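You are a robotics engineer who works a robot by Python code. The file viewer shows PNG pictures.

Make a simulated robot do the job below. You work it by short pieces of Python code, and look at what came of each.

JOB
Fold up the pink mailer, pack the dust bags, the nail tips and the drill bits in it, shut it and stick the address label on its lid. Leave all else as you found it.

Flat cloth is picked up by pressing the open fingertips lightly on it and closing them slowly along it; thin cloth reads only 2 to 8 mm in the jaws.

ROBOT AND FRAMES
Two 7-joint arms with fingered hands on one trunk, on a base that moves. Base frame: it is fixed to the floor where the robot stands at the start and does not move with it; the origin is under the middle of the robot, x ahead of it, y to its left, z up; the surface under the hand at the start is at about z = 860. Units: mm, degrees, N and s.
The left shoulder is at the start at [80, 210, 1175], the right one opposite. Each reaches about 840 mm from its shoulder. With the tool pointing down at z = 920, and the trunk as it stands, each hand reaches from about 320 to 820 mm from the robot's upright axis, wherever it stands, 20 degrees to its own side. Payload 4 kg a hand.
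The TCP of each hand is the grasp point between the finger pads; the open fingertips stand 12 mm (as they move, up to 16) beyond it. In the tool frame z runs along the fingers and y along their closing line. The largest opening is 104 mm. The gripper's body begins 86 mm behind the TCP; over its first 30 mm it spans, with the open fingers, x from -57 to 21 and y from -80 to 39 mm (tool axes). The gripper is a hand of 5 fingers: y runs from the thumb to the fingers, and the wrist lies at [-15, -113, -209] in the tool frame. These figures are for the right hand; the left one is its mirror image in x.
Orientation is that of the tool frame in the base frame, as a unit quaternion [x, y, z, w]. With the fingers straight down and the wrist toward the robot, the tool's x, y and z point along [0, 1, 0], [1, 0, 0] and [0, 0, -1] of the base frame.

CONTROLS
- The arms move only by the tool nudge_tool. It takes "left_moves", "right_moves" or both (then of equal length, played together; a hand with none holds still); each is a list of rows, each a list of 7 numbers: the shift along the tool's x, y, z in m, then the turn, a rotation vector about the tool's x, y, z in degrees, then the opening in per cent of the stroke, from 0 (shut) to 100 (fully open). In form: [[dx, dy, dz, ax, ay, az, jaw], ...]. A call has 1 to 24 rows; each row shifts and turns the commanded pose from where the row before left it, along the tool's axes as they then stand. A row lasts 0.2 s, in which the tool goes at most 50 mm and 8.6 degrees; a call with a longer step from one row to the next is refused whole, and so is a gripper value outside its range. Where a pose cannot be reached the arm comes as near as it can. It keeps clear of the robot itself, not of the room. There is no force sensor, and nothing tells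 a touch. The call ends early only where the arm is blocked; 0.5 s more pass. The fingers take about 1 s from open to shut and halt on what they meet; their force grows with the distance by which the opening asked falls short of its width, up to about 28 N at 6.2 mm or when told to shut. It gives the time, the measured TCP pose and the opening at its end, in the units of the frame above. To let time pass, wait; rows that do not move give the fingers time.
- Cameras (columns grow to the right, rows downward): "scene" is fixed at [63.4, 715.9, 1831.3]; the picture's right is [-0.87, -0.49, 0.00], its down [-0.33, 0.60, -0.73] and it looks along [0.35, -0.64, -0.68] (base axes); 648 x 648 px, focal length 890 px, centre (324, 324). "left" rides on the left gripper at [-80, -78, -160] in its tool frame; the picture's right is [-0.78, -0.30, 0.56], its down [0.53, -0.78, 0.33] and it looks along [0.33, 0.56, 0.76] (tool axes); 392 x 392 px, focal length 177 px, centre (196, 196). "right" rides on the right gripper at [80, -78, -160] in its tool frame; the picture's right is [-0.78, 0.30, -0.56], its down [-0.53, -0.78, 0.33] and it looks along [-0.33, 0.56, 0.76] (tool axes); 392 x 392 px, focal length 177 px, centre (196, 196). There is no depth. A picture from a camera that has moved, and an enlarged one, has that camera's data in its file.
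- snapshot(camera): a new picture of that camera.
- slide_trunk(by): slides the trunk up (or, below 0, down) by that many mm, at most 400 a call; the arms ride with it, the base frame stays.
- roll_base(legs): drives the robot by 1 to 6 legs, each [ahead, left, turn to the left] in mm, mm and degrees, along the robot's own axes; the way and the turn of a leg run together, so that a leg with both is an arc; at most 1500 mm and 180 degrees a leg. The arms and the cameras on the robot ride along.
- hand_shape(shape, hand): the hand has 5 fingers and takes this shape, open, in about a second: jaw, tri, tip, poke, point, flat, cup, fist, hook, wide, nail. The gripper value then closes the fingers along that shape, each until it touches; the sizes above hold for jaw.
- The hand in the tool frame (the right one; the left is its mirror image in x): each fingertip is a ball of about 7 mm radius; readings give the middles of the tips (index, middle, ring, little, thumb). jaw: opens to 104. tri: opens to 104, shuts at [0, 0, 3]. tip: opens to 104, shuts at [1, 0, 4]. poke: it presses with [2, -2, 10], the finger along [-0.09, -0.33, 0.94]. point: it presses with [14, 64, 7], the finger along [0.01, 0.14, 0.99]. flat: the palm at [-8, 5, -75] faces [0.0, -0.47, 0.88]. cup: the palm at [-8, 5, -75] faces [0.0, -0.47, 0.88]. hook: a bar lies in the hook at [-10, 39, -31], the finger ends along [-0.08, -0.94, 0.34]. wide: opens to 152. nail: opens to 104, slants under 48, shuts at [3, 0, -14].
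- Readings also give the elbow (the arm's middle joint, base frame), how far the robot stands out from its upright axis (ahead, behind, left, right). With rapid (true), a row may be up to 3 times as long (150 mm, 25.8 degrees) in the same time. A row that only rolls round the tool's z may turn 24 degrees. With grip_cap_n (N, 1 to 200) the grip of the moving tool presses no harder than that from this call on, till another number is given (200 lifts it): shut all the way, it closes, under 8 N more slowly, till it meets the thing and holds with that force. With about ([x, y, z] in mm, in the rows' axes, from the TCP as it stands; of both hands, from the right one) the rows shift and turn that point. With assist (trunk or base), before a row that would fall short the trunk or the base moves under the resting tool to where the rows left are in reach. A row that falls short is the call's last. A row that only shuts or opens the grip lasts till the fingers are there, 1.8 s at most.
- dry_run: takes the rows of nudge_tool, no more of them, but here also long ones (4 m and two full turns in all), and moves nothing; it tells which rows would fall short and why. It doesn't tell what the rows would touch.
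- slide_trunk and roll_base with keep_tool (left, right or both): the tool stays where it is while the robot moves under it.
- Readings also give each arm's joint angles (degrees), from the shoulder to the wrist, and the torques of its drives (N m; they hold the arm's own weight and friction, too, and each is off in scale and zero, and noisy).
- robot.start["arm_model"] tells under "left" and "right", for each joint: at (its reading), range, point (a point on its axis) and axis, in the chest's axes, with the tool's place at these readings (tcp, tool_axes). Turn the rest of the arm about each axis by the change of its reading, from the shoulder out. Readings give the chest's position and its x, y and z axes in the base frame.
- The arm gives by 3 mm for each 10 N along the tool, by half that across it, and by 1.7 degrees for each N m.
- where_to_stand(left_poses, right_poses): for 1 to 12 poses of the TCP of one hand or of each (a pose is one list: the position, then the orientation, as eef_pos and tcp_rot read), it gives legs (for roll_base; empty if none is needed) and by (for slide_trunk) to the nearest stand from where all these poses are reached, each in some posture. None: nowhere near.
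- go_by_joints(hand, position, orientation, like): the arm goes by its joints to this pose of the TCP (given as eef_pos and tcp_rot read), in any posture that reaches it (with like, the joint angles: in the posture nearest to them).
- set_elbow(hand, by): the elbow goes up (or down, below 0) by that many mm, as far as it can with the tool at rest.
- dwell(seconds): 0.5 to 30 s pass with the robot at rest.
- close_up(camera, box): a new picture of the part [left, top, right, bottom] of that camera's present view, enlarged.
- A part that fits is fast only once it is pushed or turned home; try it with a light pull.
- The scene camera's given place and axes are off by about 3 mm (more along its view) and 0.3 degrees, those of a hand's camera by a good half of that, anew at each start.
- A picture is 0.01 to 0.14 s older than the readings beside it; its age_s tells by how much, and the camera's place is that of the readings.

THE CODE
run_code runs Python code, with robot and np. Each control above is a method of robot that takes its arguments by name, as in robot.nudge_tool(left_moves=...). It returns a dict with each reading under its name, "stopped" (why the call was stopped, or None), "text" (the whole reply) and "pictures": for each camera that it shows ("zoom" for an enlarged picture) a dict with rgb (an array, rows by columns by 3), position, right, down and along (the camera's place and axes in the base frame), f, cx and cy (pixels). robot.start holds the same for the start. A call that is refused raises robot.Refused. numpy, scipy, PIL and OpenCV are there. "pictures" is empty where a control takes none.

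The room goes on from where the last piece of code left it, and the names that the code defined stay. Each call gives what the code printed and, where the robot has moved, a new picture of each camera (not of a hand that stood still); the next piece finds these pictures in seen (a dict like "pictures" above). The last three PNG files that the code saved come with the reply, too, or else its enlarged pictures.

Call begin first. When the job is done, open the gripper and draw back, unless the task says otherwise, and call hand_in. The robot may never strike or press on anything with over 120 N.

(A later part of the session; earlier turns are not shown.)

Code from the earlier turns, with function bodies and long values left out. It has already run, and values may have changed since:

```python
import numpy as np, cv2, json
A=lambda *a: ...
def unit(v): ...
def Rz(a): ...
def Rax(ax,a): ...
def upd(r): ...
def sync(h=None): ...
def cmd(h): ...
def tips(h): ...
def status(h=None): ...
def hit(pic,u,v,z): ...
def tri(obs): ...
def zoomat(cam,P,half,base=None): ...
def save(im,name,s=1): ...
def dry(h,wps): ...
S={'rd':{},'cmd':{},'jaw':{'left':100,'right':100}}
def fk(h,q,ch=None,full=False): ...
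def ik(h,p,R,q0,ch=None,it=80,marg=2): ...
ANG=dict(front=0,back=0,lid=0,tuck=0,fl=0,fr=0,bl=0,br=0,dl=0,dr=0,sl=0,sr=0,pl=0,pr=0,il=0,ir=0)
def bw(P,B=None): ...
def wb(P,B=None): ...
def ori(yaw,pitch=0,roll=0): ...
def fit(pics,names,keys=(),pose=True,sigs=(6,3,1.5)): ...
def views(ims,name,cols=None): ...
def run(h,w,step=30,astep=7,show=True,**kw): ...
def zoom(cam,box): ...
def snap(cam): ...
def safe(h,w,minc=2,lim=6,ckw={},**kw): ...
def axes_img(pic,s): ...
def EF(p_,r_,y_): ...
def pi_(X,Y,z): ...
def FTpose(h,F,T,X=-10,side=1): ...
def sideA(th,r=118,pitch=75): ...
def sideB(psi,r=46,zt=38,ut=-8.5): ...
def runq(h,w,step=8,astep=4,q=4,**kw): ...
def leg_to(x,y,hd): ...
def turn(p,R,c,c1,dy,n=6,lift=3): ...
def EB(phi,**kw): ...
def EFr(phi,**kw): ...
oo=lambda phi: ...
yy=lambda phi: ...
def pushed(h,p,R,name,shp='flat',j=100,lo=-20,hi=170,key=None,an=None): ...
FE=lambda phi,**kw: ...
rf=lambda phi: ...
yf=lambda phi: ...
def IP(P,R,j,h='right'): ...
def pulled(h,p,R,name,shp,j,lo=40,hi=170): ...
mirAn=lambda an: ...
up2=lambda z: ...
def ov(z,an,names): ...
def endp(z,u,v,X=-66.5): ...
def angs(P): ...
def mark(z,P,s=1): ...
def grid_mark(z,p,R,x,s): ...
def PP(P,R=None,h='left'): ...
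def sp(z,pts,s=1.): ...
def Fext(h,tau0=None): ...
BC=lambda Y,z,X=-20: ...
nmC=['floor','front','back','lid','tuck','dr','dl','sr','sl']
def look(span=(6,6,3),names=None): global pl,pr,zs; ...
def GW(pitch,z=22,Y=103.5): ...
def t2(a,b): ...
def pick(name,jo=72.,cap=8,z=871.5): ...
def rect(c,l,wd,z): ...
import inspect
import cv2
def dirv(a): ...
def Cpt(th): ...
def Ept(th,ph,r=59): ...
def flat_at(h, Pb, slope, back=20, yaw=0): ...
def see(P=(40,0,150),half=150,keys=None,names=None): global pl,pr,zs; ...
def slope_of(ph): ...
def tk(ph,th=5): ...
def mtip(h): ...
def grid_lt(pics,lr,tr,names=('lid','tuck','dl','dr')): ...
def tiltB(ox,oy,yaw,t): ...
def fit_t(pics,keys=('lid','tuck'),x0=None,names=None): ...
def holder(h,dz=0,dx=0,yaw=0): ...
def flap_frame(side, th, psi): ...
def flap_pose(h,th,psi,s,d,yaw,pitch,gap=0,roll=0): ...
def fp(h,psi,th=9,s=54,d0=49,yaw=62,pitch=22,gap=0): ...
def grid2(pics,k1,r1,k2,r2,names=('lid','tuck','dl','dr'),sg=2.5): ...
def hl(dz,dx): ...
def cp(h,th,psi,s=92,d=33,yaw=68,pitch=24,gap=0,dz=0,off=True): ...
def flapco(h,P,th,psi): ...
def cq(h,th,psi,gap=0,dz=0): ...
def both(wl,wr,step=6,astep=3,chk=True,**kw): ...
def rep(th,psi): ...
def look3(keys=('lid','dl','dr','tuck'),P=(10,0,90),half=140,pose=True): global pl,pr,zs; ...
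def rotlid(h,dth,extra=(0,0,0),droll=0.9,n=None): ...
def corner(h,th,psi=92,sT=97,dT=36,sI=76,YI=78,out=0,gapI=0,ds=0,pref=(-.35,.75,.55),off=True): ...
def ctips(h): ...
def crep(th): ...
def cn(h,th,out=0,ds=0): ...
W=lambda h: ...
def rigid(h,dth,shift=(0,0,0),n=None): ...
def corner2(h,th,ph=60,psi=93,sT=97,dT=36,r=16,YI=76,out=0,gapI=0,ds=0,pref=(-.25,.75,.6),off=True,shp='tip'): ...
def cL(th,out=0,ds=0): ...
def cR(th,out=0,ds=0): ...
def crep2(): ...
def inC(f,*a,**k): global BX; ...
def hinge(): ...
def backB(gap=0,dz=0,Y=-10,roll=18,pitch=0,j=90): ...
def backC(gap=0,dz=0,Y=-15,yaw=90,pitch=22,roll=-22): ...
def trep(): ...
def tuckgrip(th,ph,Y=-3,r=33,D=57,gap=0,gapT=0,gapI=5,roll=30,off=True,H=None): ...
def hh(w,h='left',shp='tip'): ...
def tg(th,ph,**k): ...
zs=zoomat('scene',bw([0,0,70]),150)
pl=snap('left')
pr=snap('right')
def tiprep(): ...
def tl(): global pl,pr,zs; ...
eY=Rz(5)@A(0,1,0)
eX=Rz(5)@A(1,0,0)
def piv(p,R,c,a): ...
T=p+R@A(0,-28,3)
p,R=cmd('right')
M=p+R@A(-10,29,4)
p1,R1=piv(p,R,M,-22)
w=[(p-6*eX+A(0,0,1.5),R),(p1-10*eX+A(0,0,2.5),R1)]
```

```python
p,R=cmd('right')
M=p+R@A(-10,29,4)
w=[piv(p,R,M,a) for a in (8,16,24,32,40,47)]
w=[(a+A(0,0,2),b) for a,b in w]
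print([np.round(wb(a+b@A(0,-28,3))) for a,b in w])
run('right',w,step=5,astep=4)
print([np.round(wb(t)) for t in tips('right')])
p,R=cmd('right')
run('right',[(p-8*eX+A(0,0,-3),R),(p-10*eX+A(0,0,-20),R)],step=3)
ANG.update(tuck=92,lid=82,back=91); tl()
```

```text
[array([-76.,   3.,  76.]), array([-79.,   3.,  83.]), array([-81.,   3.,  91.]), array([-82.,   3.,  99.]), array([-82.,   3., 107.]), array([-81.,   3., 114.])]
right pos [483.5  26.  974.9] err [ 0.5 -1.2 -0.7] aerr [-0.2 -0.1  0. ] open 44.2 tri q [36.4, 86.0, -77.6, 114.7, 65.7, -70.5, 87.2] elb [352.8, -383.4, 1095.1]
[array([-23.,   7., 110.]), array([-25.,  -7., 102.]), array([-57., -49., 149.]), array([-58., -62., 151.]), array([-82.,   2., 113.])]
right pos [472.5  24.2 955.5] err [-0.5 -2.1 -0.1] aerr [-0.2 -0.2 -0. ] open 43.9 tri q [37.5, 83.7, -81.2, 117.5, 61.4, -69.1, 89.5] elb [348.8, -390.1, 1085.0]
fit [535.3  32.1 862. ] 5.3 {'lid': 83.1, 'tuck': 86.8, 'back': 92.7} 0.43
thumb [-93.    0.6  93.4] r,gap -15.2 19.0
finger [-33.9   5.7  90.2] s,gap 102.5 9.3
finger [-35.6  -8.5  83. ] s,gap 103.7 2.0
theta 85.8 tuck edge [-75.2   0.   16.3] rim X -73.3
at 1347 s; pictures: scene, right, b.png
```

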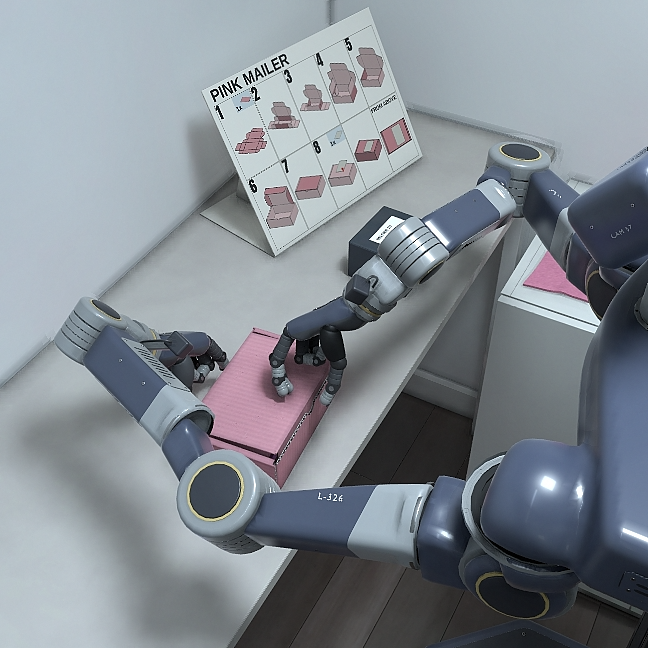

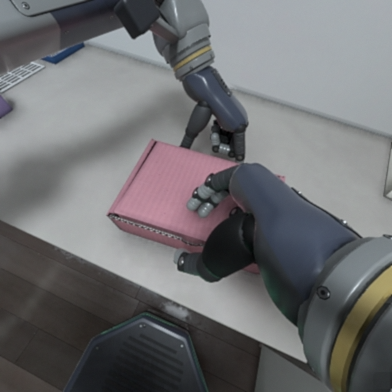

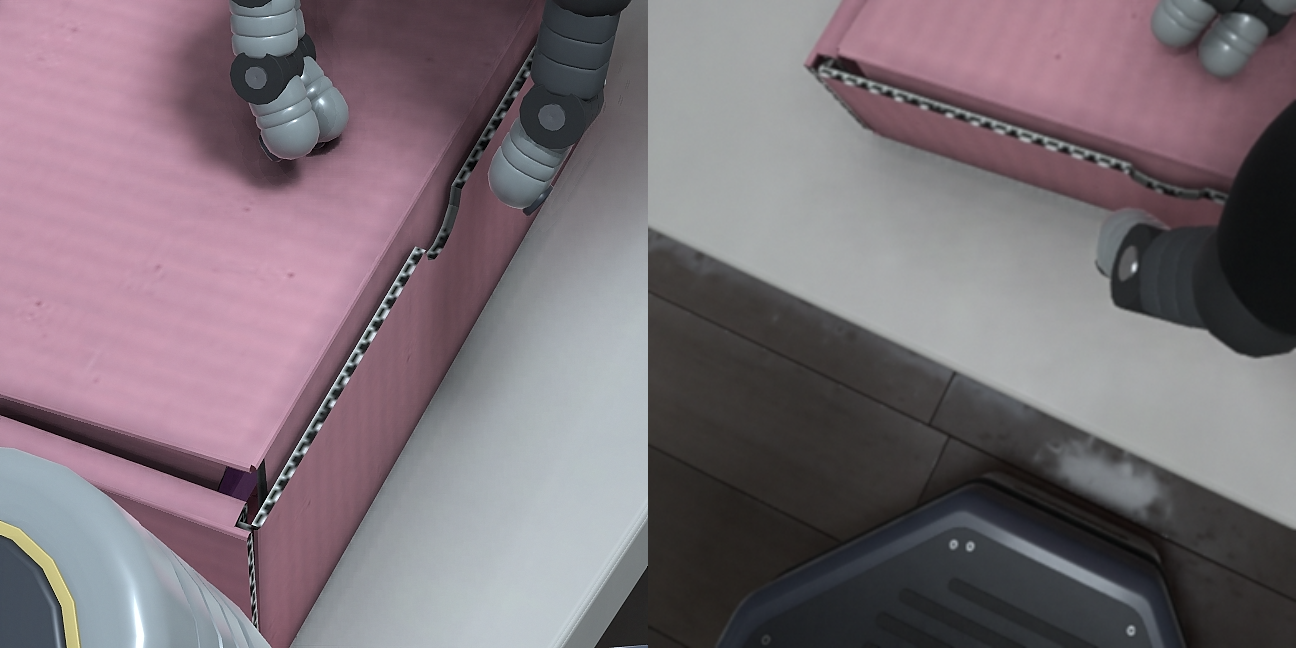

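```python
p,R=cmd('left')
run('left',[(p+6*eX,R),(p+6*eX+175*eY+A(0,0,8),R),(p-20*eX+205*eY+A(0,0,50),R)],step=18)
Rv=ori(-75,55); pv=A(520,250,950)
print('cam',pv+Rv@A(-80,-78,-160),Rv@A(.33,.56,.76),'wrist',pv+Rv@A(15,-113,-209))
safe('left',[(A(540,260,1000),ori(-80,35,-10),70),(A(490,250,985),ori(-70,50),70)],step=20)
p,R=cmd('right')
run('right',[(p-1*eX+A(0,0,-10),R)],step=2)
def tl2():
    global zs,pl,pr
    zs=zoomat('scene',bw([0,0,50]),140); pl=snap('left'); pr=snap('right')
    fit([zs,pl,pr],nmC,keys=('lid','back'),sigs=(2.5,1.5)); trep(); tiprep()
    z1=zoomat('scene',bw([-50,70,60]),60); z2=zoomat('left',bw([-30,60,60]),90)
    views([z1['rgb'],cv2.resize(z2['rgb'],(648,648))],'b.png')
ANG.update(lid=88,tuck=88); tl2()
```

```text
left pos [576.5 246.8 942.5] err [-3.2 -0.9  1.2] aerr [0.1 0.1 0.2] open 92.4 tip q [33.3, 82.4, -64.3, 41.8, 107.1, -107.8, -64.3] elb [353.3, 406.4, 1072.7]
cam [397.2 399.1 977.9] [ 0.6 -0.8  0. ] wrist [473.4 481.9 977.3]
left pos [489.3 248.6 984.1] err [-0.7 -1.4 -0.9] aerr [0.1 0.1 0. ] open 72.0 tip q [71.5, 42.1, -48.5, 89.4, 119.0, -87.2, -64.0] elb [163.5, 413.7, 889.1]
right pos [470.8  25.4 945.2] err [-1.2 -0.8 -0.4] aerr [-0.4 -0.2 -0.1] open 43.6 tri q [37.7, 83.0, -82.6, 117.5, 60.2, -68.2, 89.7] elb [347.0, -391.1, 1078.6]
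fit [535.1  33.4 862. ] 5.7 {'lid': 88.9, 'back': 92.3} 0.54
thumb [-94.5   1.4  83.1] r,gap -20.8 18.7
finger [-35.4   6.   79.8] s,gap 102.4 8.6
finger [-38.   -8.   72.8] s,gap 105.2 1.7
theta 91.3 tuck edge [-68.4   0.    3. ] rim X -73.3
at 1355 s; pictures: scene, right, left, b.png
```

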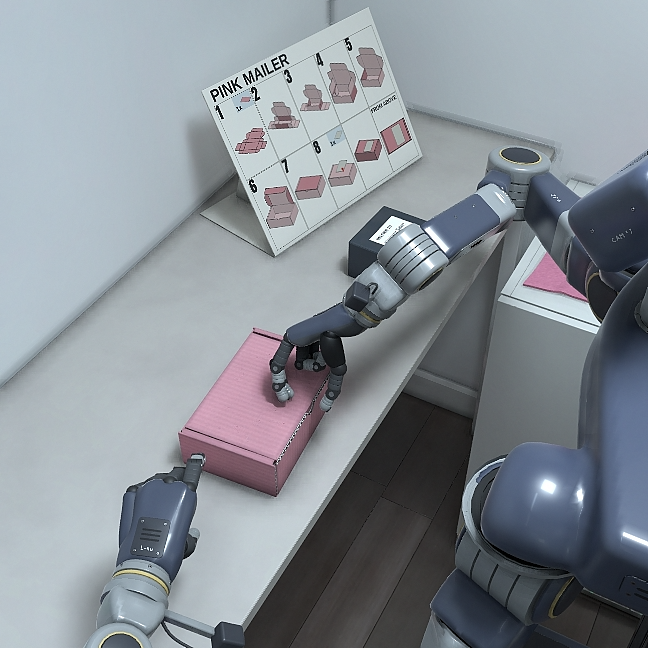

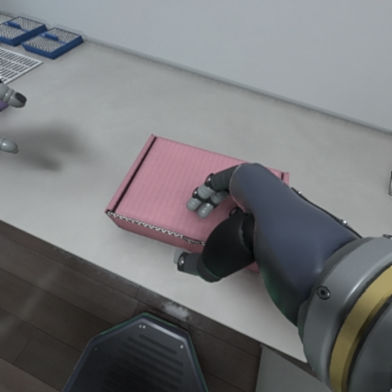

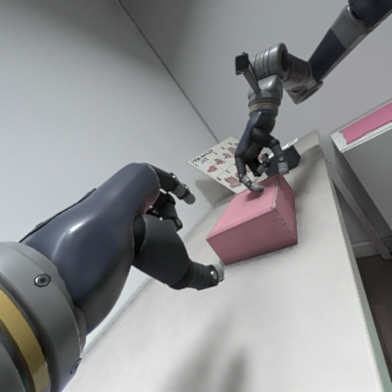

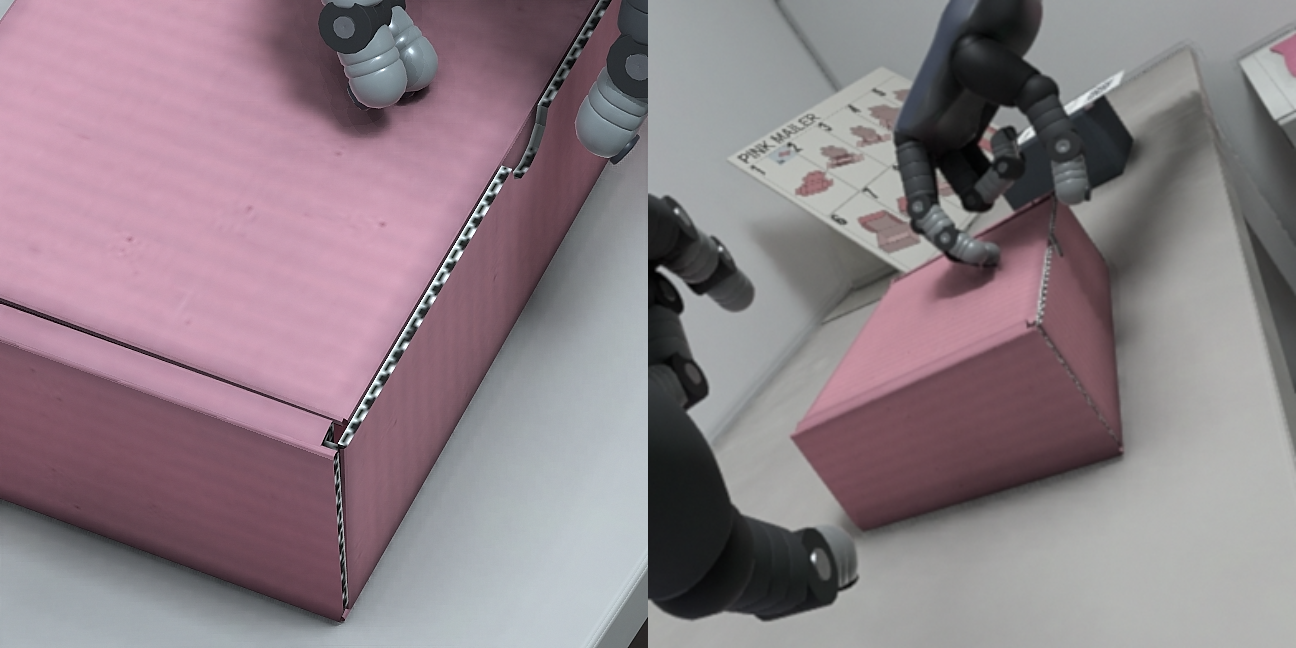

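```python
p,R=cmd('right')
run('right',[(p+A(0,0,-2.5),R)],step=2)
upd(robot.dwell(seconds=20)); status('right')
z0=zoomat('scene',bw([-50,70,60]),60)
run('right',[(p+A(0,0,10),R)],step=3)
run('right',[(p+A(-10,-30,70),R)],step=15)
upd(robot.dwell(seconds=5))
zs=zoomat('scene',bw([0,0,50]),140); pl=snap('left'); pr=snap('right')
fit([zs,pl,pr],nmC,keys=('lid','back'),sigs=(2.5,1.5)); tiprep()
z1=zoomat('scene',bw([-50,70,60]),60); z2=zoomat('left',bw([-30,60,60]),90)
views([z0['rgb'],z1['rgb']],'a.png'); views([zs['rgb'],cv2.resize(z2['rgb'],(648,648))],'b.png')
```

```text
right pos [470.6  25.  944.4] err [-1.4 -1.2  1.3] aerr [-0.2 -0.2 -0.1] open 44.4 tri q [37.9, 82.7, -82.8, 117.7, 59.8, -68.0, 89.7] elb [344.6, -389.0, 1077.8]
right pos [470.8  24.5 942.7] err [-1.2 -1.7 -0.4] aerr [-0.3  0.  -0. ] open 44.1 tri q [37.9, 82.7, -82.9, 117.7, 59.8, -68.1, 89.7] elb [344.6, -389.0, 1077.8]
right pos [473.   26.4 954.9] err [ 1.   0.2 -0.7] aerr [-0.3  0.  -0. ] open 44.1 tri q [37.4, 83.9, -80.8, 117.2, 62.0, -69.3, 89.3] elb [346.7, -387.6, 1085.3]
right pos [ 461.9   -5.1 1016.8] err [-0.1 -1.3  1.2] aerr [-0.3 -0.1 -0.1] open 44.1 tri q [42.8, 90.9, -69.5, 118.6, 75.9, -74.5, 84.8] elb [328.2, -408.6, 1116.9]
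fit [534.9  33.9 862. ] 5.5 {'lid': 88.1, 'back': 92.9} 0.6
theta 91.0 tuck edge [-69.3   0.    3.6] rim X -73.3
at 1384 s; pictures: scene, right, a.png, b.png
```

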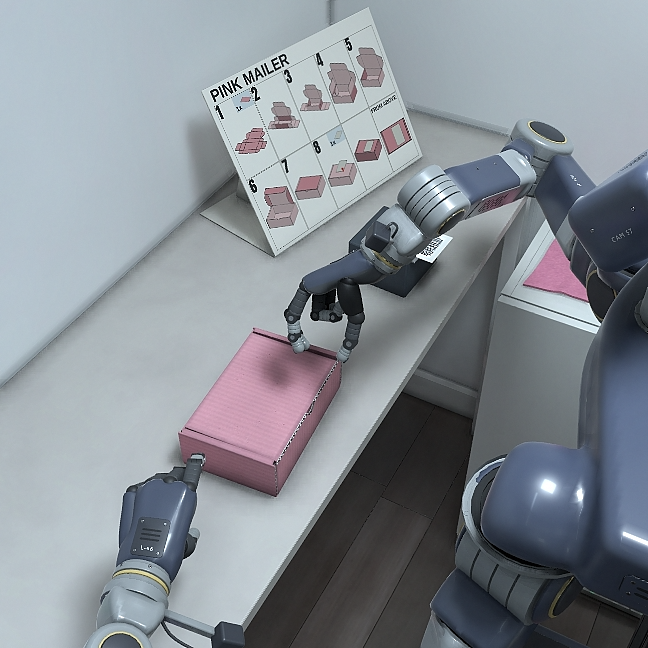

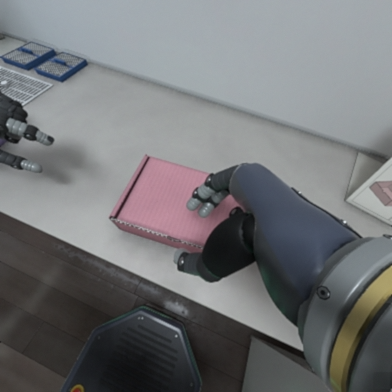

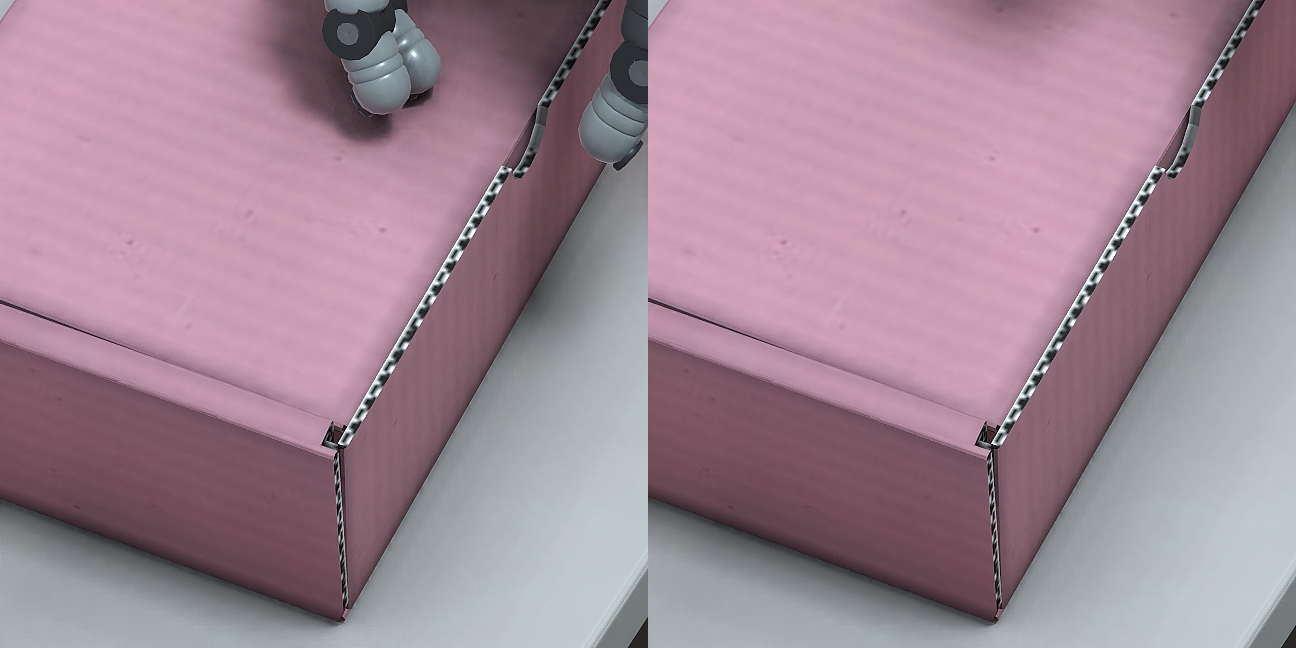

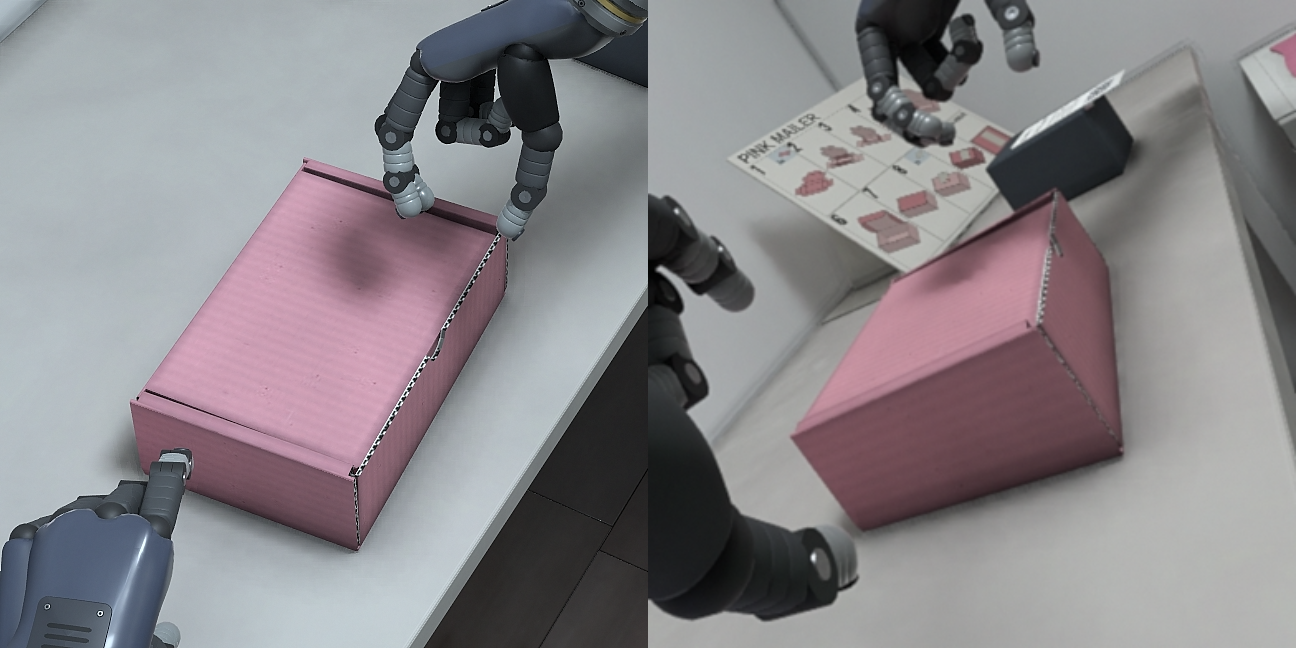

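```python
p,R=cmd('right')
Rv=ori(10,30); pv=A(470,-215,1050)
print('cam',pv+Rv@A(80,-78,-160),Rv@A(-.33,.56,.76))
safe('right',[(pv,Rv,60)],step=25)
pr=snap('right'); z2=zoomat('right',A(510,-370,935),110)
z1=zoomat('scene',A(510,-370,925),95); zl=zoomat('left',A(510,-370,935),110)
save(z1['rgb'],'a.png',1.5); views([z2['rgb'],zl['rgb']],'b.png')
```

```text
cam [ 310.8 -161.8 1149.6] [ 0.9 -0.2 -0.4]
right pos [ 470.5 -214.1 1052.6] err [0.5 0.9 2.6] aerr [-0.4  0.1 -0.2] open 59.8 tri q [89.8, 81.7, -65.6, 138.5, 59.9, -59.8, 43.2] elb [106.5, -489.6, 1067.9]
at 1386 s; pictures: scene, right, a.png, b.png
```

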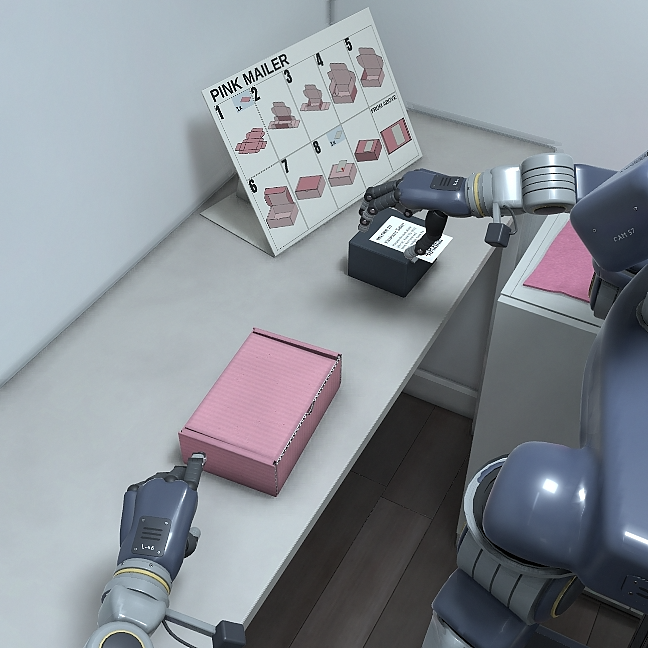

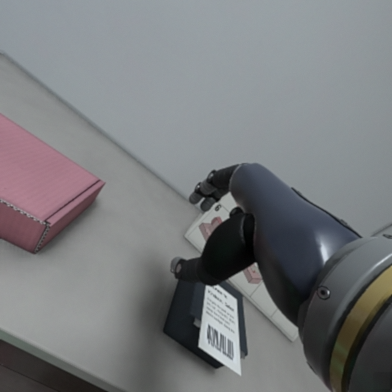

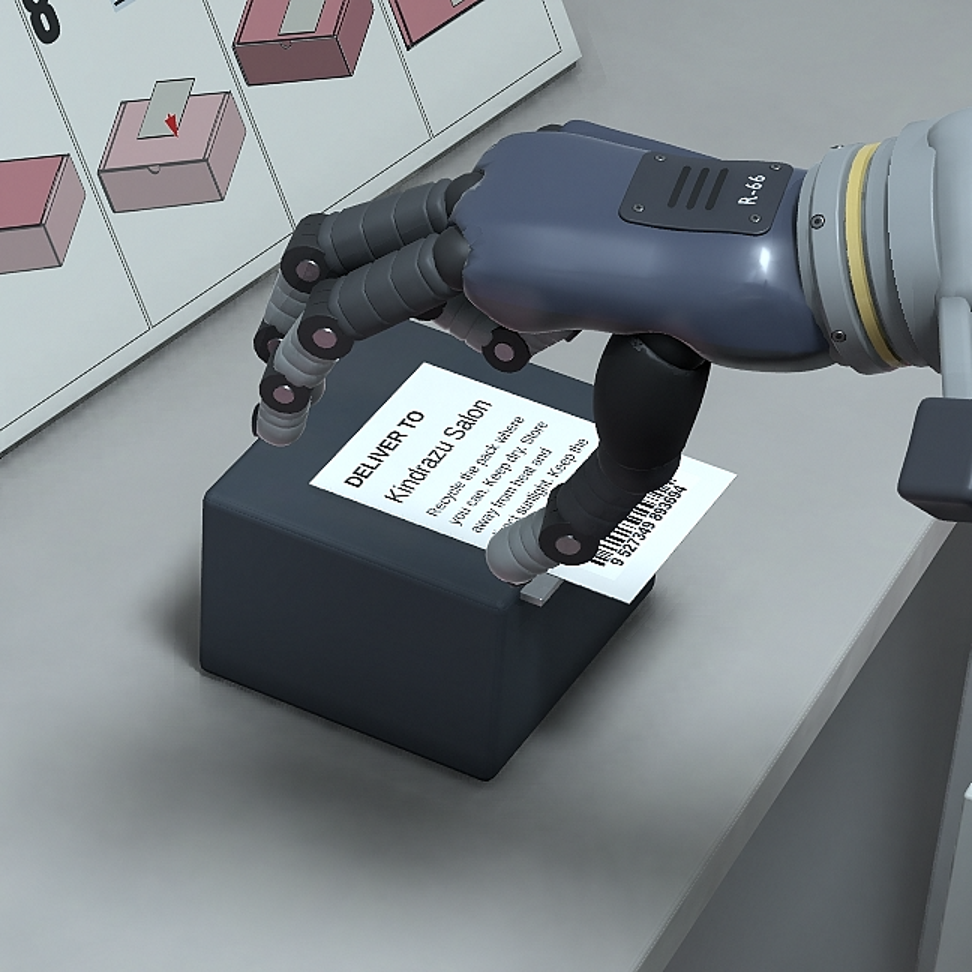

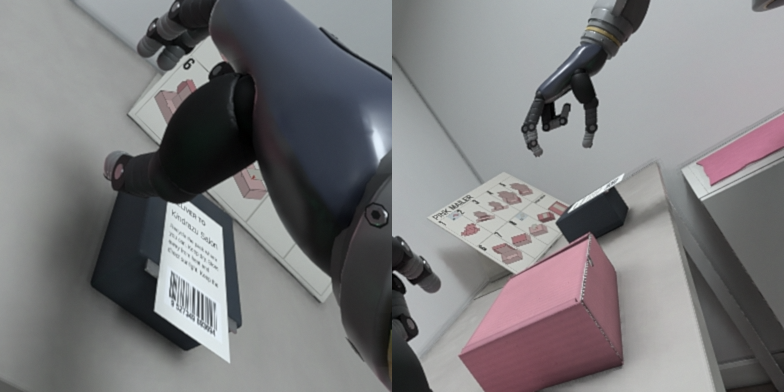

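```python
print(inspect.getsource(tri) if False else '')
zS,zR,zL=z1,z2,zl
def ray(pic,u,v):
    d=A(pic['along'])+A(pic['right'])*(u-pic['cx'])/pic['f']+A(pic['down'])*(v-pic['cy'])/pic['f']; return A(pic['position']),unit(d)
def tri2(obs):
    M=np.zeros((3,3)); b=np.zeros(3); rs=[ray(*o) for o in obs]
    for o,d in rs: Q=np.eye(3)-np.outer(d,d); M+=Q; b+=Q@o
    P=np.linalg.solve(M,b); return P,[round(float(np.linalg.norm(np.cross(P-o,d))),1) for o,d in rs]
s=1.5
print('FL',tri2([(zS,631/s,603/s),(zR,154,310)]))
print('FR',tri2([(zS,736/s,474/s),(zR,229,363)]))
print('BR',tri2([(zS,424/s,362/s),(zR,221,219)]))
for z in (930,935,940):
    P=[hit(zS,u/s,v/s,z) for u,v in [(309,484),(424,362),(736,474),(631,603)]]
    print(z,np.round(P,1).tolist(),[round(np.linalg.norm(P[i]-P[(i+1)%4]),1) for i in range(4)])
zl2=zoomat('left',A(500,-370,935),70); zr2=zoomat('right',A(480,-370,935),70)
views([cv2.resize(zl2['rgb'],(784,784)),cv2.resize(zr2['rgb'],(784,784))],'b.png')
```

```text
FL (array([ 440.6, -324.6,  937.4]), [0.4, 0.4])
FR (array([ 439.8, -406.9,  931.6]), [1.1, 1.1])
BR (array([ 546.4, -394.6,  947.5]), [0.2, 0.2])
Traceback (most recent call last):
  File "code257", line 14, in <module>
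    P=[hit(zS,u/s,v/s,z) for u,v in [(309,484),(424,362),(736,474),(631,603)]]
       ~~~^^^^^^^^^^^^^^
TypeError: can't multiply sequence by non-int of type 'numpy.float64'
at 1386 s; pictures: none, as the robot has not moved
```

```python
def ray(pic,u,v): return unit(A(pic['along'])+A(pic['right'])*(u-pic['cx'])/pic['f']+A(pic['down'])*(v-pic['cy'])/pic['f'])
def tri2(obs):
    M=np.zeros((3,3)); b=np.zeros(3); rs=[(A(o[0]['position']),ray(*o)) for o in obs]
    for o,d in rs: Q=np.eye(3)-np.outer(d,d); M+=Q; b+=Q@o
    P=np.linalg.solve(M,b); return P,[round(float(np.linalg.norm(np.cross(P-o,d))),1) for o,d in rs]
for z in (930,935,940):
    P=[hit(zS,u/1.5,v/1.5,z) for u,v in [(309,484),(424,362),(736,474),(631,603)]]
    print(z,np.round(P,1).tolist(),[round(np.linalg.norm(P[i]-P[(i+1)%4]),1) for i in range(4)])
zl2=zoomat('left',A(500,-370,935),90); zr2=zoomat('right',A(490,-370,935),80)
views([cv2.resize(zl2['rgb'],(784,784)),cv2.resize(zr2['rgb'],(784,784))],'b.png')
```

```text
930 [[559.4, -338.8, 930.0], [555.9, -416.3, 930.0], [441.3, -410.5, 930.0], [444.1, -333.7, 930.0]] [np.float64(77.6), np.float64(114.8), np.float64(76.8), np.float64(115.4)]
935 [[556.7, -333.0, 935.0], [553.2, -410.0, 935.0], [439.2, -404.2, 935.0], [442.0, -327.9, 935.0]] [np.float64(77.1), np.float64(114.1), np.float64(76.4), np.float64(114.8)]
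940 [[553.9, -327.1, 940.0], [550.4, -403.7, 940.0], [437.1, -398.0, 940.0], [439.8, -322.1, 940.0]] [np.float64(76.7), np.float64(113.5), np.float64(75.9), np.float64(114.1)]
at 1386 s; pictures: b.png
```

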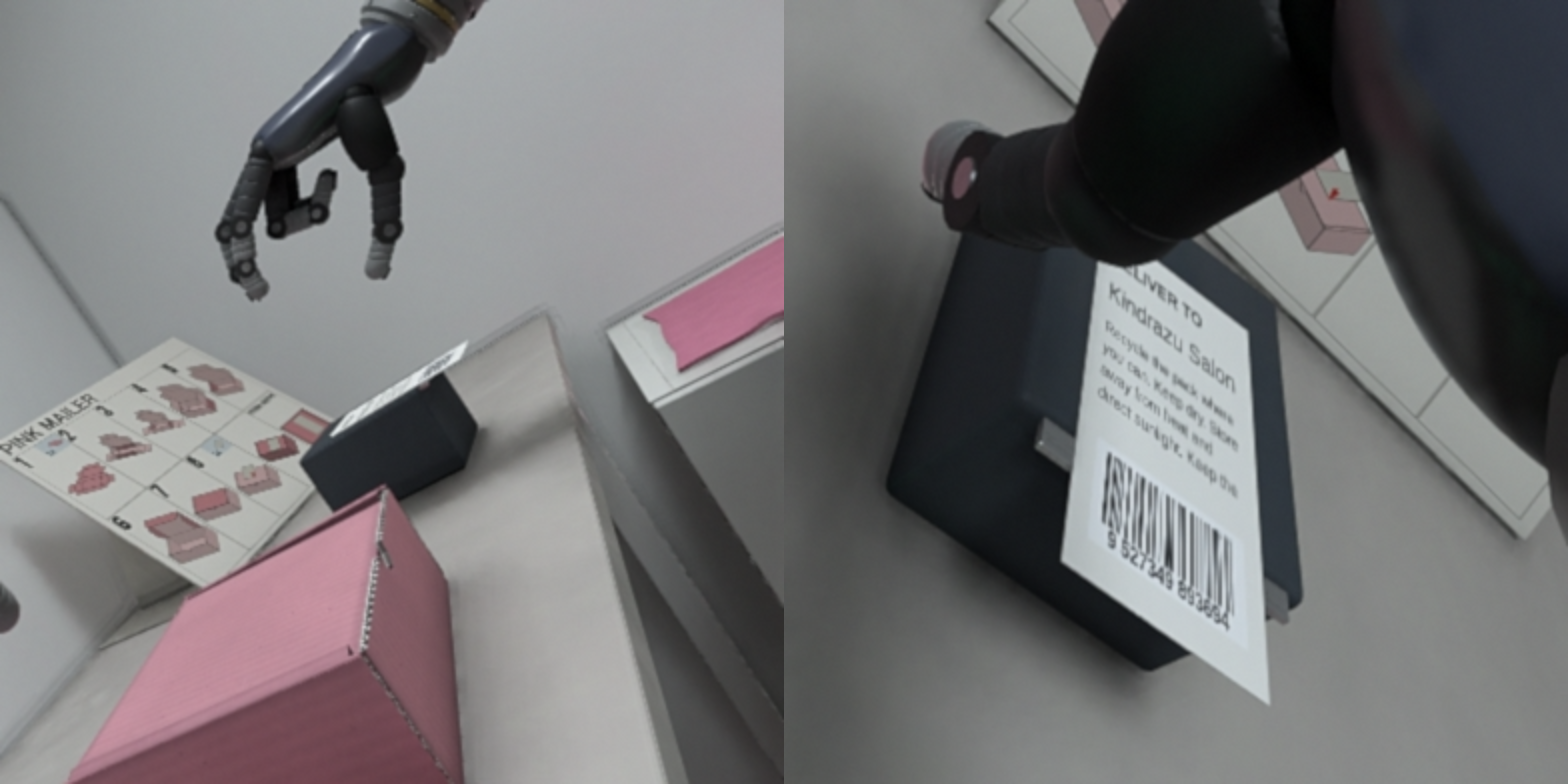

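```python
print('BL',tri2([(zS,309/1.5,484/1.5),(zl2,330/2,433/2)]))
print('FL',tri2([(zS,631/1.5,603/1.5),(zl2,467/2,341/2),(zr2,(1062-784)/2,562/2)]))
print('FR',tri2([(zS,736/1.5,474/1.5),(zl2,465/2,352/2),(zr2,(1270-784)/2,704/2)]))
print('disp bottom',hit(zS,488/1.5,779/1.5,860.5),hit(zS,201/1.5,668/1.5,860.5))
print('bar',tri2([(zS,540/1.5,603/1.5),(zr2,(1036-784)/2,447/2)]))
q0=A(S['rd']['right_joint angles']); bx,by,_=S['rd']['robot x, y, heading']
for yaw in (-3,-18):
  for (x,y,dz) in [(-60,18,0),(-120,18,0),(-120,18,-100),(-180,18,-100),(-120,60,-100),(-120,18,-200),(-180,18,-200),(-120,-30,-100)]:
    sh=A(x-bx,y-by,dz); out=[]; q=q0
    for p,R in [(A(400,-300,1000),ori(yaw,60)),(A(405,-366,936),ori(yaw,88)),(A(452,-366,936),ori(yaw,88)),(A(420,-200,1000),ori(yaw,75)),(A(490,10,960),ori(yaw+8,70))]:
        q,e=ik('right',p-sh,R,q); rg=A(robot.start['arm_model']['right']['range']); m=np.minimum(q-rg[:,0],rg[:,1]-q)
        P_,RR,pts,axs=fk('right',q,full=True); out.append('%d/j%d/%.0f'%(m.min(),m.argmin()+1,e)+str(np.round(pts[3]+sh).astype(int).tolist()))
    print(yaw,x,y,dz,out[2],out[4])
```

```text
BL (array([ 552.2, -327.8,  939.3]), [1.9, 1.9])
FL (array([ 432.6, -315.5,  947. ]), [4.5, 5.0, 1.8])
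FR (array([ 442.9, -413.5,  926.7]), [0.8, 0.9, 0.9])
disp bottom [ 477.6 -310.2  860.5] [ 584.4 -314.4  860.5]
bar (array([ 467.6, -317.6,  931.2]), [0.9, 0.9])
-3 -60 18 0 8/j7/0[-8, -454, 980] 26/j1/0[-4, -138, 826]
-3 -120 18 0 3/j7/0[-41, -420, 928] 2/j1/0[-26, -84, 840]
-3 -120 18 -100 24/j1/0[-39, -296, 740] 45/j4/0[112, -234, 763]
-3 -180 18 -100 47/j1/0[-43, -304, 748] 58/j4/0[51, -170, 760]
-3 -120 60 -100 17/j1/0[-51, -316, 772] 41/j4/0[73, -179, 743]
-3 -120 18 -200 30/j1/0[-13, -349, 667] 42/j4/0[186, -237, 724]
-3 -180 18 -200 50/j1/0[-15, -336, 671] 55/j4/0[141, -234, 741]
-3 -120 -30 -100 31/j1/0[-36, -302, 727] 51/j4/0[142, -263, 781]
-18 -60 18 0 12/j1/0[-11, -428, 940] 20/j1/0[1, -96, 836]
-18 -120 18 0 19/j1/0[-47, -369, 880] 2/j1/0[-19, -62, 850]
-18 -120 18 -100 19/j1/0[-47, -358, 772] 42/j6/0[163, -220, 798]
-18 -180 18 -100 37/j7/0[-48, -367, 783] 49/j6/0[125, -213, 819]
-18 -120 60 -100 40/j1/0[-21, -216, 729] 47/j4/0[80, -128, 745]
-18 -120 18 -200 28/j1/0[-13, -383, 692] 30/j6/0[235, -236, 799]
-18 -180 18 -200 40/j1/0[-22, -401, 720] 39/j6/0[180, -232, 810]
-18 -120 -30 -100 26/j1/0[-19, -458, 817] 35/j6/0[192, -241, 825]
at 1386 s; pictures: none, as the robot has not moved
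```

```python
p,R=cmd('left')
run('left',[(A(480,250,1080),ori(-50,35),70)])
leg=leg_to(-178,18,0.5); print(leg)
upd(robot.roll_base(legs=[leg])); sync(); print(S['rd']['robot x, y, heading'],S['rd']['stopped'])
upd(robot.slide_trunk(by=-100)); sync(); status()
w=[(A(330,-300,960),ori(0,60),40),(A(385,-366,936),ori(-2.5,88),40)]
print(dry('right',[x[:2] for x in w]+[(A(452,-366,936),ori(-2.5,88))])[:200])
```

```text
left pos [ 479.6  249.8 1078.7] err [-0.4 -0.2 -1.3] aerr [ 0.   0.1 -0. ] open 72.0 tip q [77.2, 61.3, -46.9, 109.8, 107.0, -73.3, -26.5] elb [160.3, 480.0, 961.0]
[-214.38290708073012, 3.1967407800821275, 0.09999999999999998]
[-176.4, 16.8, 0.8] None
left pos [261.4 253.7 979. ] err [0. 0. 0.] aerr [0. 0. 0.] open 72.0 tip q [77.2, 61.0, -46.9, 109.8, 107.0, -73.5, -26.8] elb [-59.8, 480.7, 863.9]
right pos [ 252.5 -210.8  952.2] err [0. 0. 0.] aerr [0. 0. 0.] open 59.9 tri q [89.8, 81.4, -65.5, 138.6, 59.8, -60.1, 43.2] elb [-106.5, -489.5, 965.5]
every row is in reach
right fingertips at the last pose, as now bent (base frame): [[459.0, -358.0, 974.0], [457.0, -376.0, 974.0], [397.0, -389.0, 931.0], [390.0, -400.0, 930.0], [455.0, -367.0, 898.
at 1391 s; pictures: scene, right, left
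```

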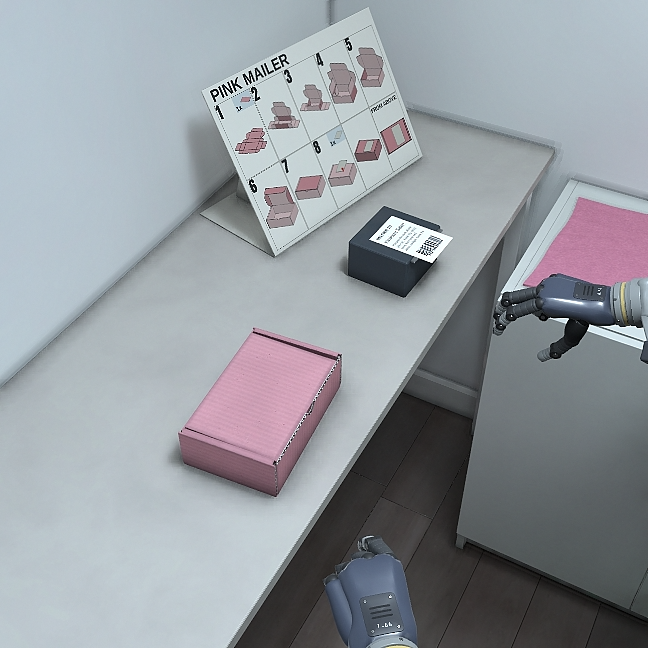

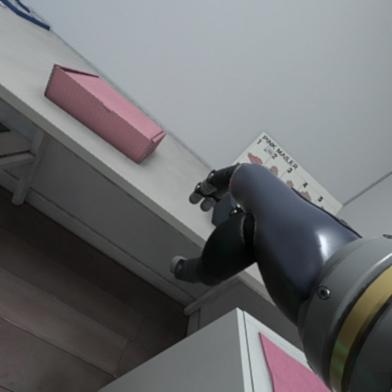

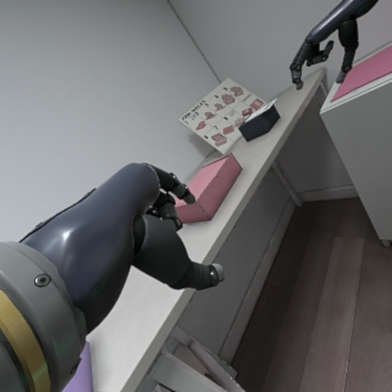

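```python
print('cabinet',[hit(seen['scene'],u,v,780) for u,v in [(570,180),(500,297),(645,340)]])
run('right',[(A(330,-260,960),ori(0,50),40)],step=20)
print(S['rd']['right_elbow'])
run('right',[(A(365,-310,950),ori(-2.5,70),40)],step=20)
print(S['rd']['right_elbow'])
```

```text
cabinet [array([ 373. , -898.3,  780. ]), array([ 367.9, -478.9,  780. ]), array([ 113.5, -494.2,  780. ])]
right pos [ 330.1 -261.   960.4] err [ 0.1 -1.   0.4] aerr [-0.3  0.2 -0.1] open 41.9 tri q [87.9, 58.4, -78.0, 131.9, 18.1, -47.4, 44.8] elb [-100.4, -445.2, 857.7]
[-100.4, -445.2, 857.7]
STOPPED stopped in row 2 (right hand): the arm was blocked; the commanded pose is now the measured one
Traceback (most recent call last):
  File "code261", line 4, in <module>
    run('right',[(A(365,-310,950),ori(-2.5,70),40)],step=20)
    ~~~^^^^^^^^^^^^^^^^^^^^^^^^^^^^^^^^^^^^^^^^^^^^^^^^^^^^^
  File "code68", line 18, in run
    r=play(**{h:path(h,w,step,astep)},**kw)
  File "code68", line 7, in play
    r=_play(**{k:v[i:i+24] for k,v in seq.items()},**kw)
RuntimeError: stopped
at 1393 s; pictures: scene, right
```

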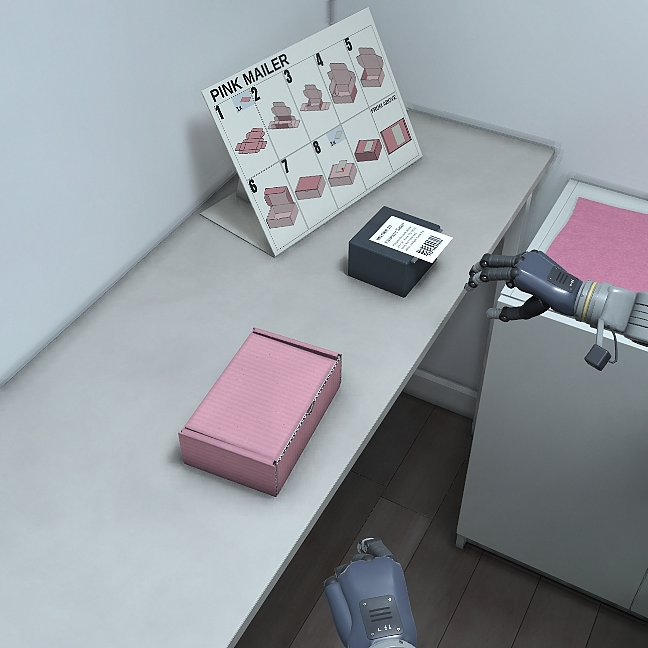

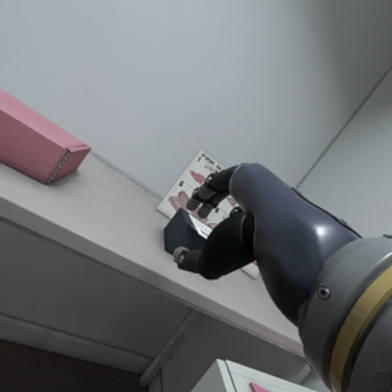

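```python
status(); print(S['rd']['stopped']); print(S['last']['text'][:900] if isinstance(S['last'],dict) else S['last'])
print(S['rd']['right_joint torques'])
pL,RL=cmd('left')
Rv=ori(-165,45); print(Rv@A(.33,.56,.76))
pl=snap('left'); save(pl['rgb'],'a.png',2)
```

```text
left pos [260.4 254.  979. ] err [-1.   0.3  0. ] aerr [-0.1 -0.   0. ] open 72.0 tip q [77.2, 61.2, -46.8, 109.8, 107.1, -73.5, -26.6] elb [-58.7, 482.4, 862.1]
right pos [ 331.9 -259.4  960.2] err [0. 0. 0.] aerr [0. 0. 0.] open 41.0 tri q [87.8, 58.3, -78.1, 131.6, 17.5, -46.8, 44.4] elb [-103.4, -444.3, 857.8]
stopped in row 2 (right hand): the arm was blocked; the commanded pose is now the measured one
clock: 1393.4
left_eef_pos: [260.4, 254.0, 979.0]
left_tcp_rot: [0.895, 0.327, 0.102, 0.284]
left_opening: 72.0
left_shape: tip
left_fingertips: [[0.0, 43.3, 3.7], [8.6, -4.0, -47.5], [24.7, -7.2, -54.8], [37.4, -7.4, -61.4], [-0.8, -45.2, 3.3]]
left_joint angles: [77.2, 61.2, -46.8, 109.8, 107.1, -73.5, -26.6]
left_joint torques: [-0.61, 9.21, 3.78, 0.44, 0.52, 1.26, 0.18]
left_elbow: [-58.7, 482.4, 862.1]
right_eef_pos: [331.9, -259.4, 960.2]
right_tcp_rot: [0.636, 0.644, 0.295, 0.307]
right_opening: 41.0
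right_shape: tri
right_fingertips: [[9.0, 28.2, 4.1], [-8.6, 28.8, 4.0], [-24.9, -7.1, -55.8], [-35.7, -7.8, -62.4], [0.3, -29.5, 3.1]]
right_joint angles: [87.8, 58.3, -78.1, 131.6, 17.5, -46.8, 44.4]
right_joint torques: [-0.96, 3.86, 4.69, 3.07, -0.69, 0.83, 0.01]
right_elbow: [-103.4, -444.3, 857.8]
right joints allow a turn about the tool's z of: [220.0, -40.0]
trunk travel left 
[-0.96, 3.86, 4.69, 3.07, -0.69, 0.83, 0.01]
[-0.8 -0.6 -0.1]
at 1393 s; pictures: a.png
```

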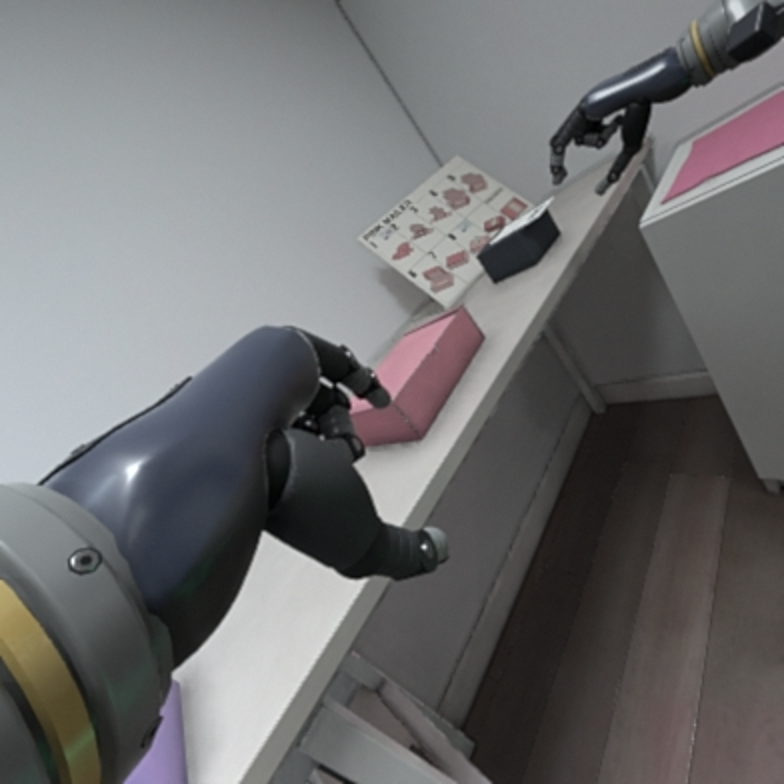

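```python
Rv=ori(-112,35); pv=A(190,120,1020)
print(pv+Rv@A(-80,-78,-160),Rv@A(.33,.56,.76))
run('left',[(pv,Rv,70)],step=25)
pl=snap('left'); z=zoomat('left',A(-100,-520,830),330)
views([cv2.resize(pl['rgb'],(784,784)),cv2.resize(z['rgb'],(784,784))],'a.png')
```

```text
[ 174.1  294.3 1106.3] [-0.  -1.  -0.3]
left pos [ 190.4  117.8 1019.7] err [ 0.4 -2.2 -0.3] aerr [-0.  -0.1 -0.1] open 72.0 tip q [42.5, 73.6, -45.5, 88.0, 137.9, -96.8, -48.8] elb [96.8, 433.2, 920.1]
at 1396 s; pictures: scene, left, a.png
```

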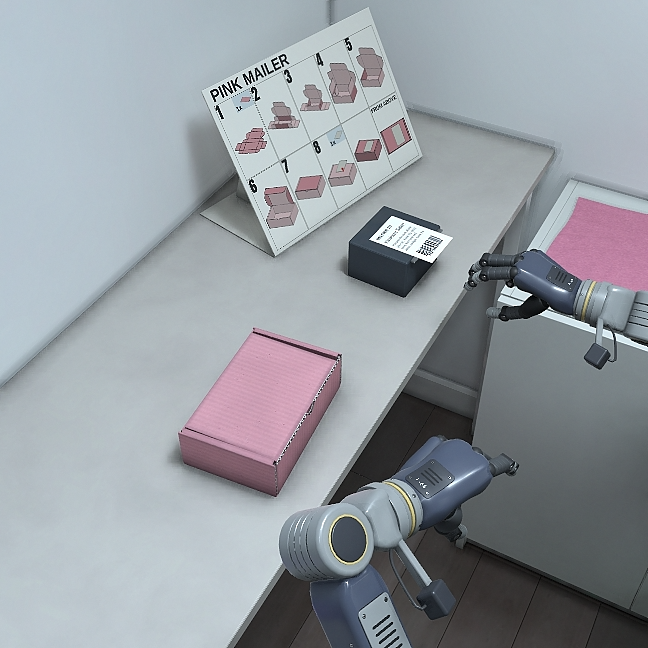

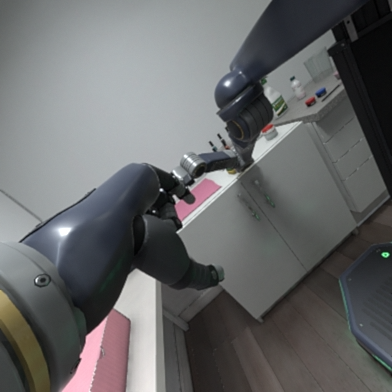

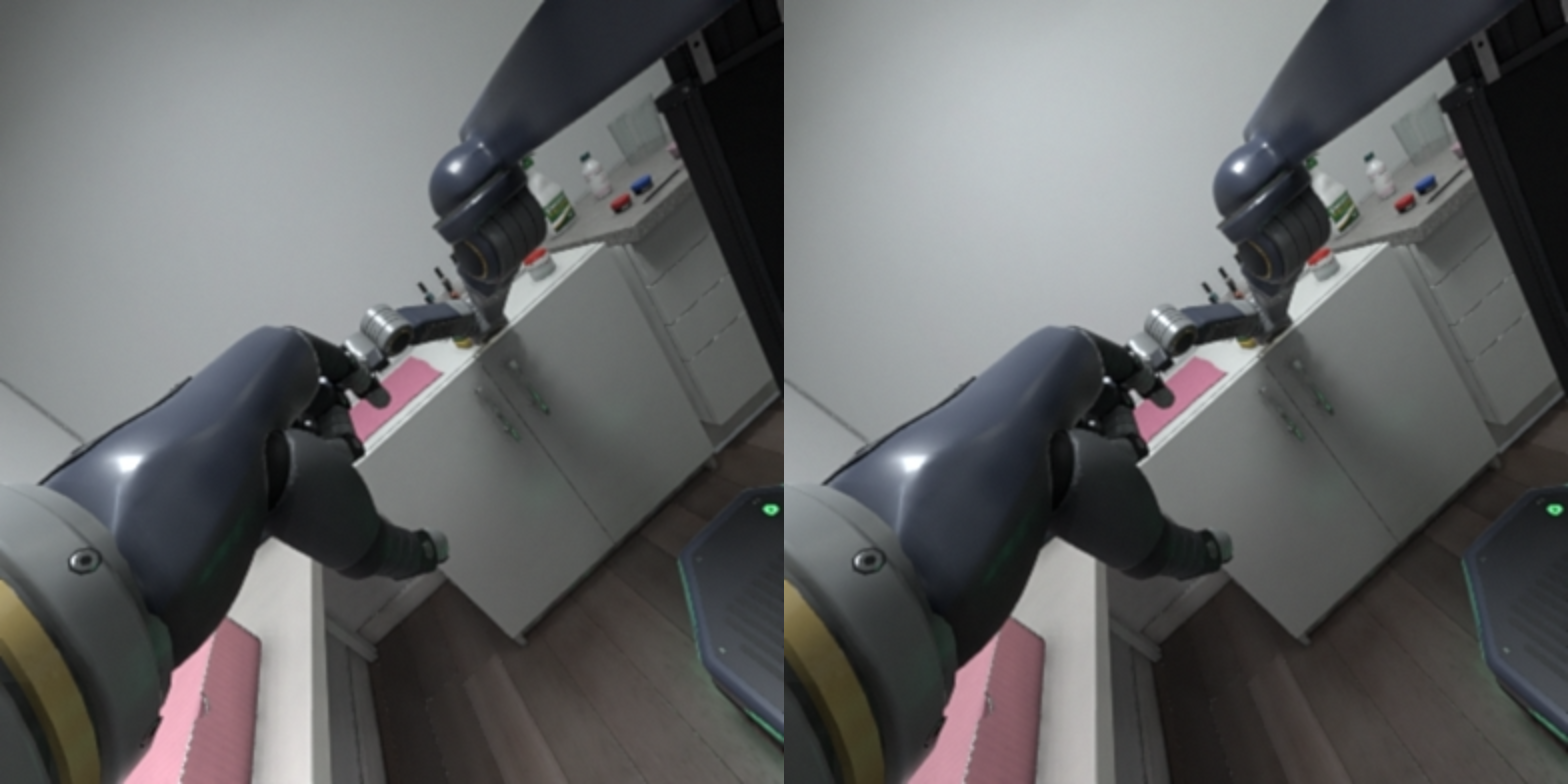

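```python
z0=zoom('left',[195,105,295,205])
upd(robot.slide_trunk(by=100)); sync()
p,R=cmd('right')
run('right',[(A(300,-150,1080),ori(10,40),40)],step=20)
z=zoom('left',[170,100,320,250]); pl=snap('left')
views([cv2.resize(z0['rgb'],(784,784)),cv2.resize(z['rgb'],(784,784))],'a.png')
import glob,os
print(sorted(glob.glob('*.png'))[-10:])
```

```text
right pos [ 300.4 -152.6 1083.3] err [ 0.4 -2.6  3.3] aerr [-0.2 -0.4  0.3] open 40.9 tri q [67.0, 75.0, -65.3, 136.7, 34.6, -69.7, 53.4] elb [4.1, -461.6, 1033.2]
['a.png', 'b.png', 'b1.png', 'b2.png', 'c.png', 'h.png', 's.png']
at 1399 s; pictures: scene, right, left, a.png
```

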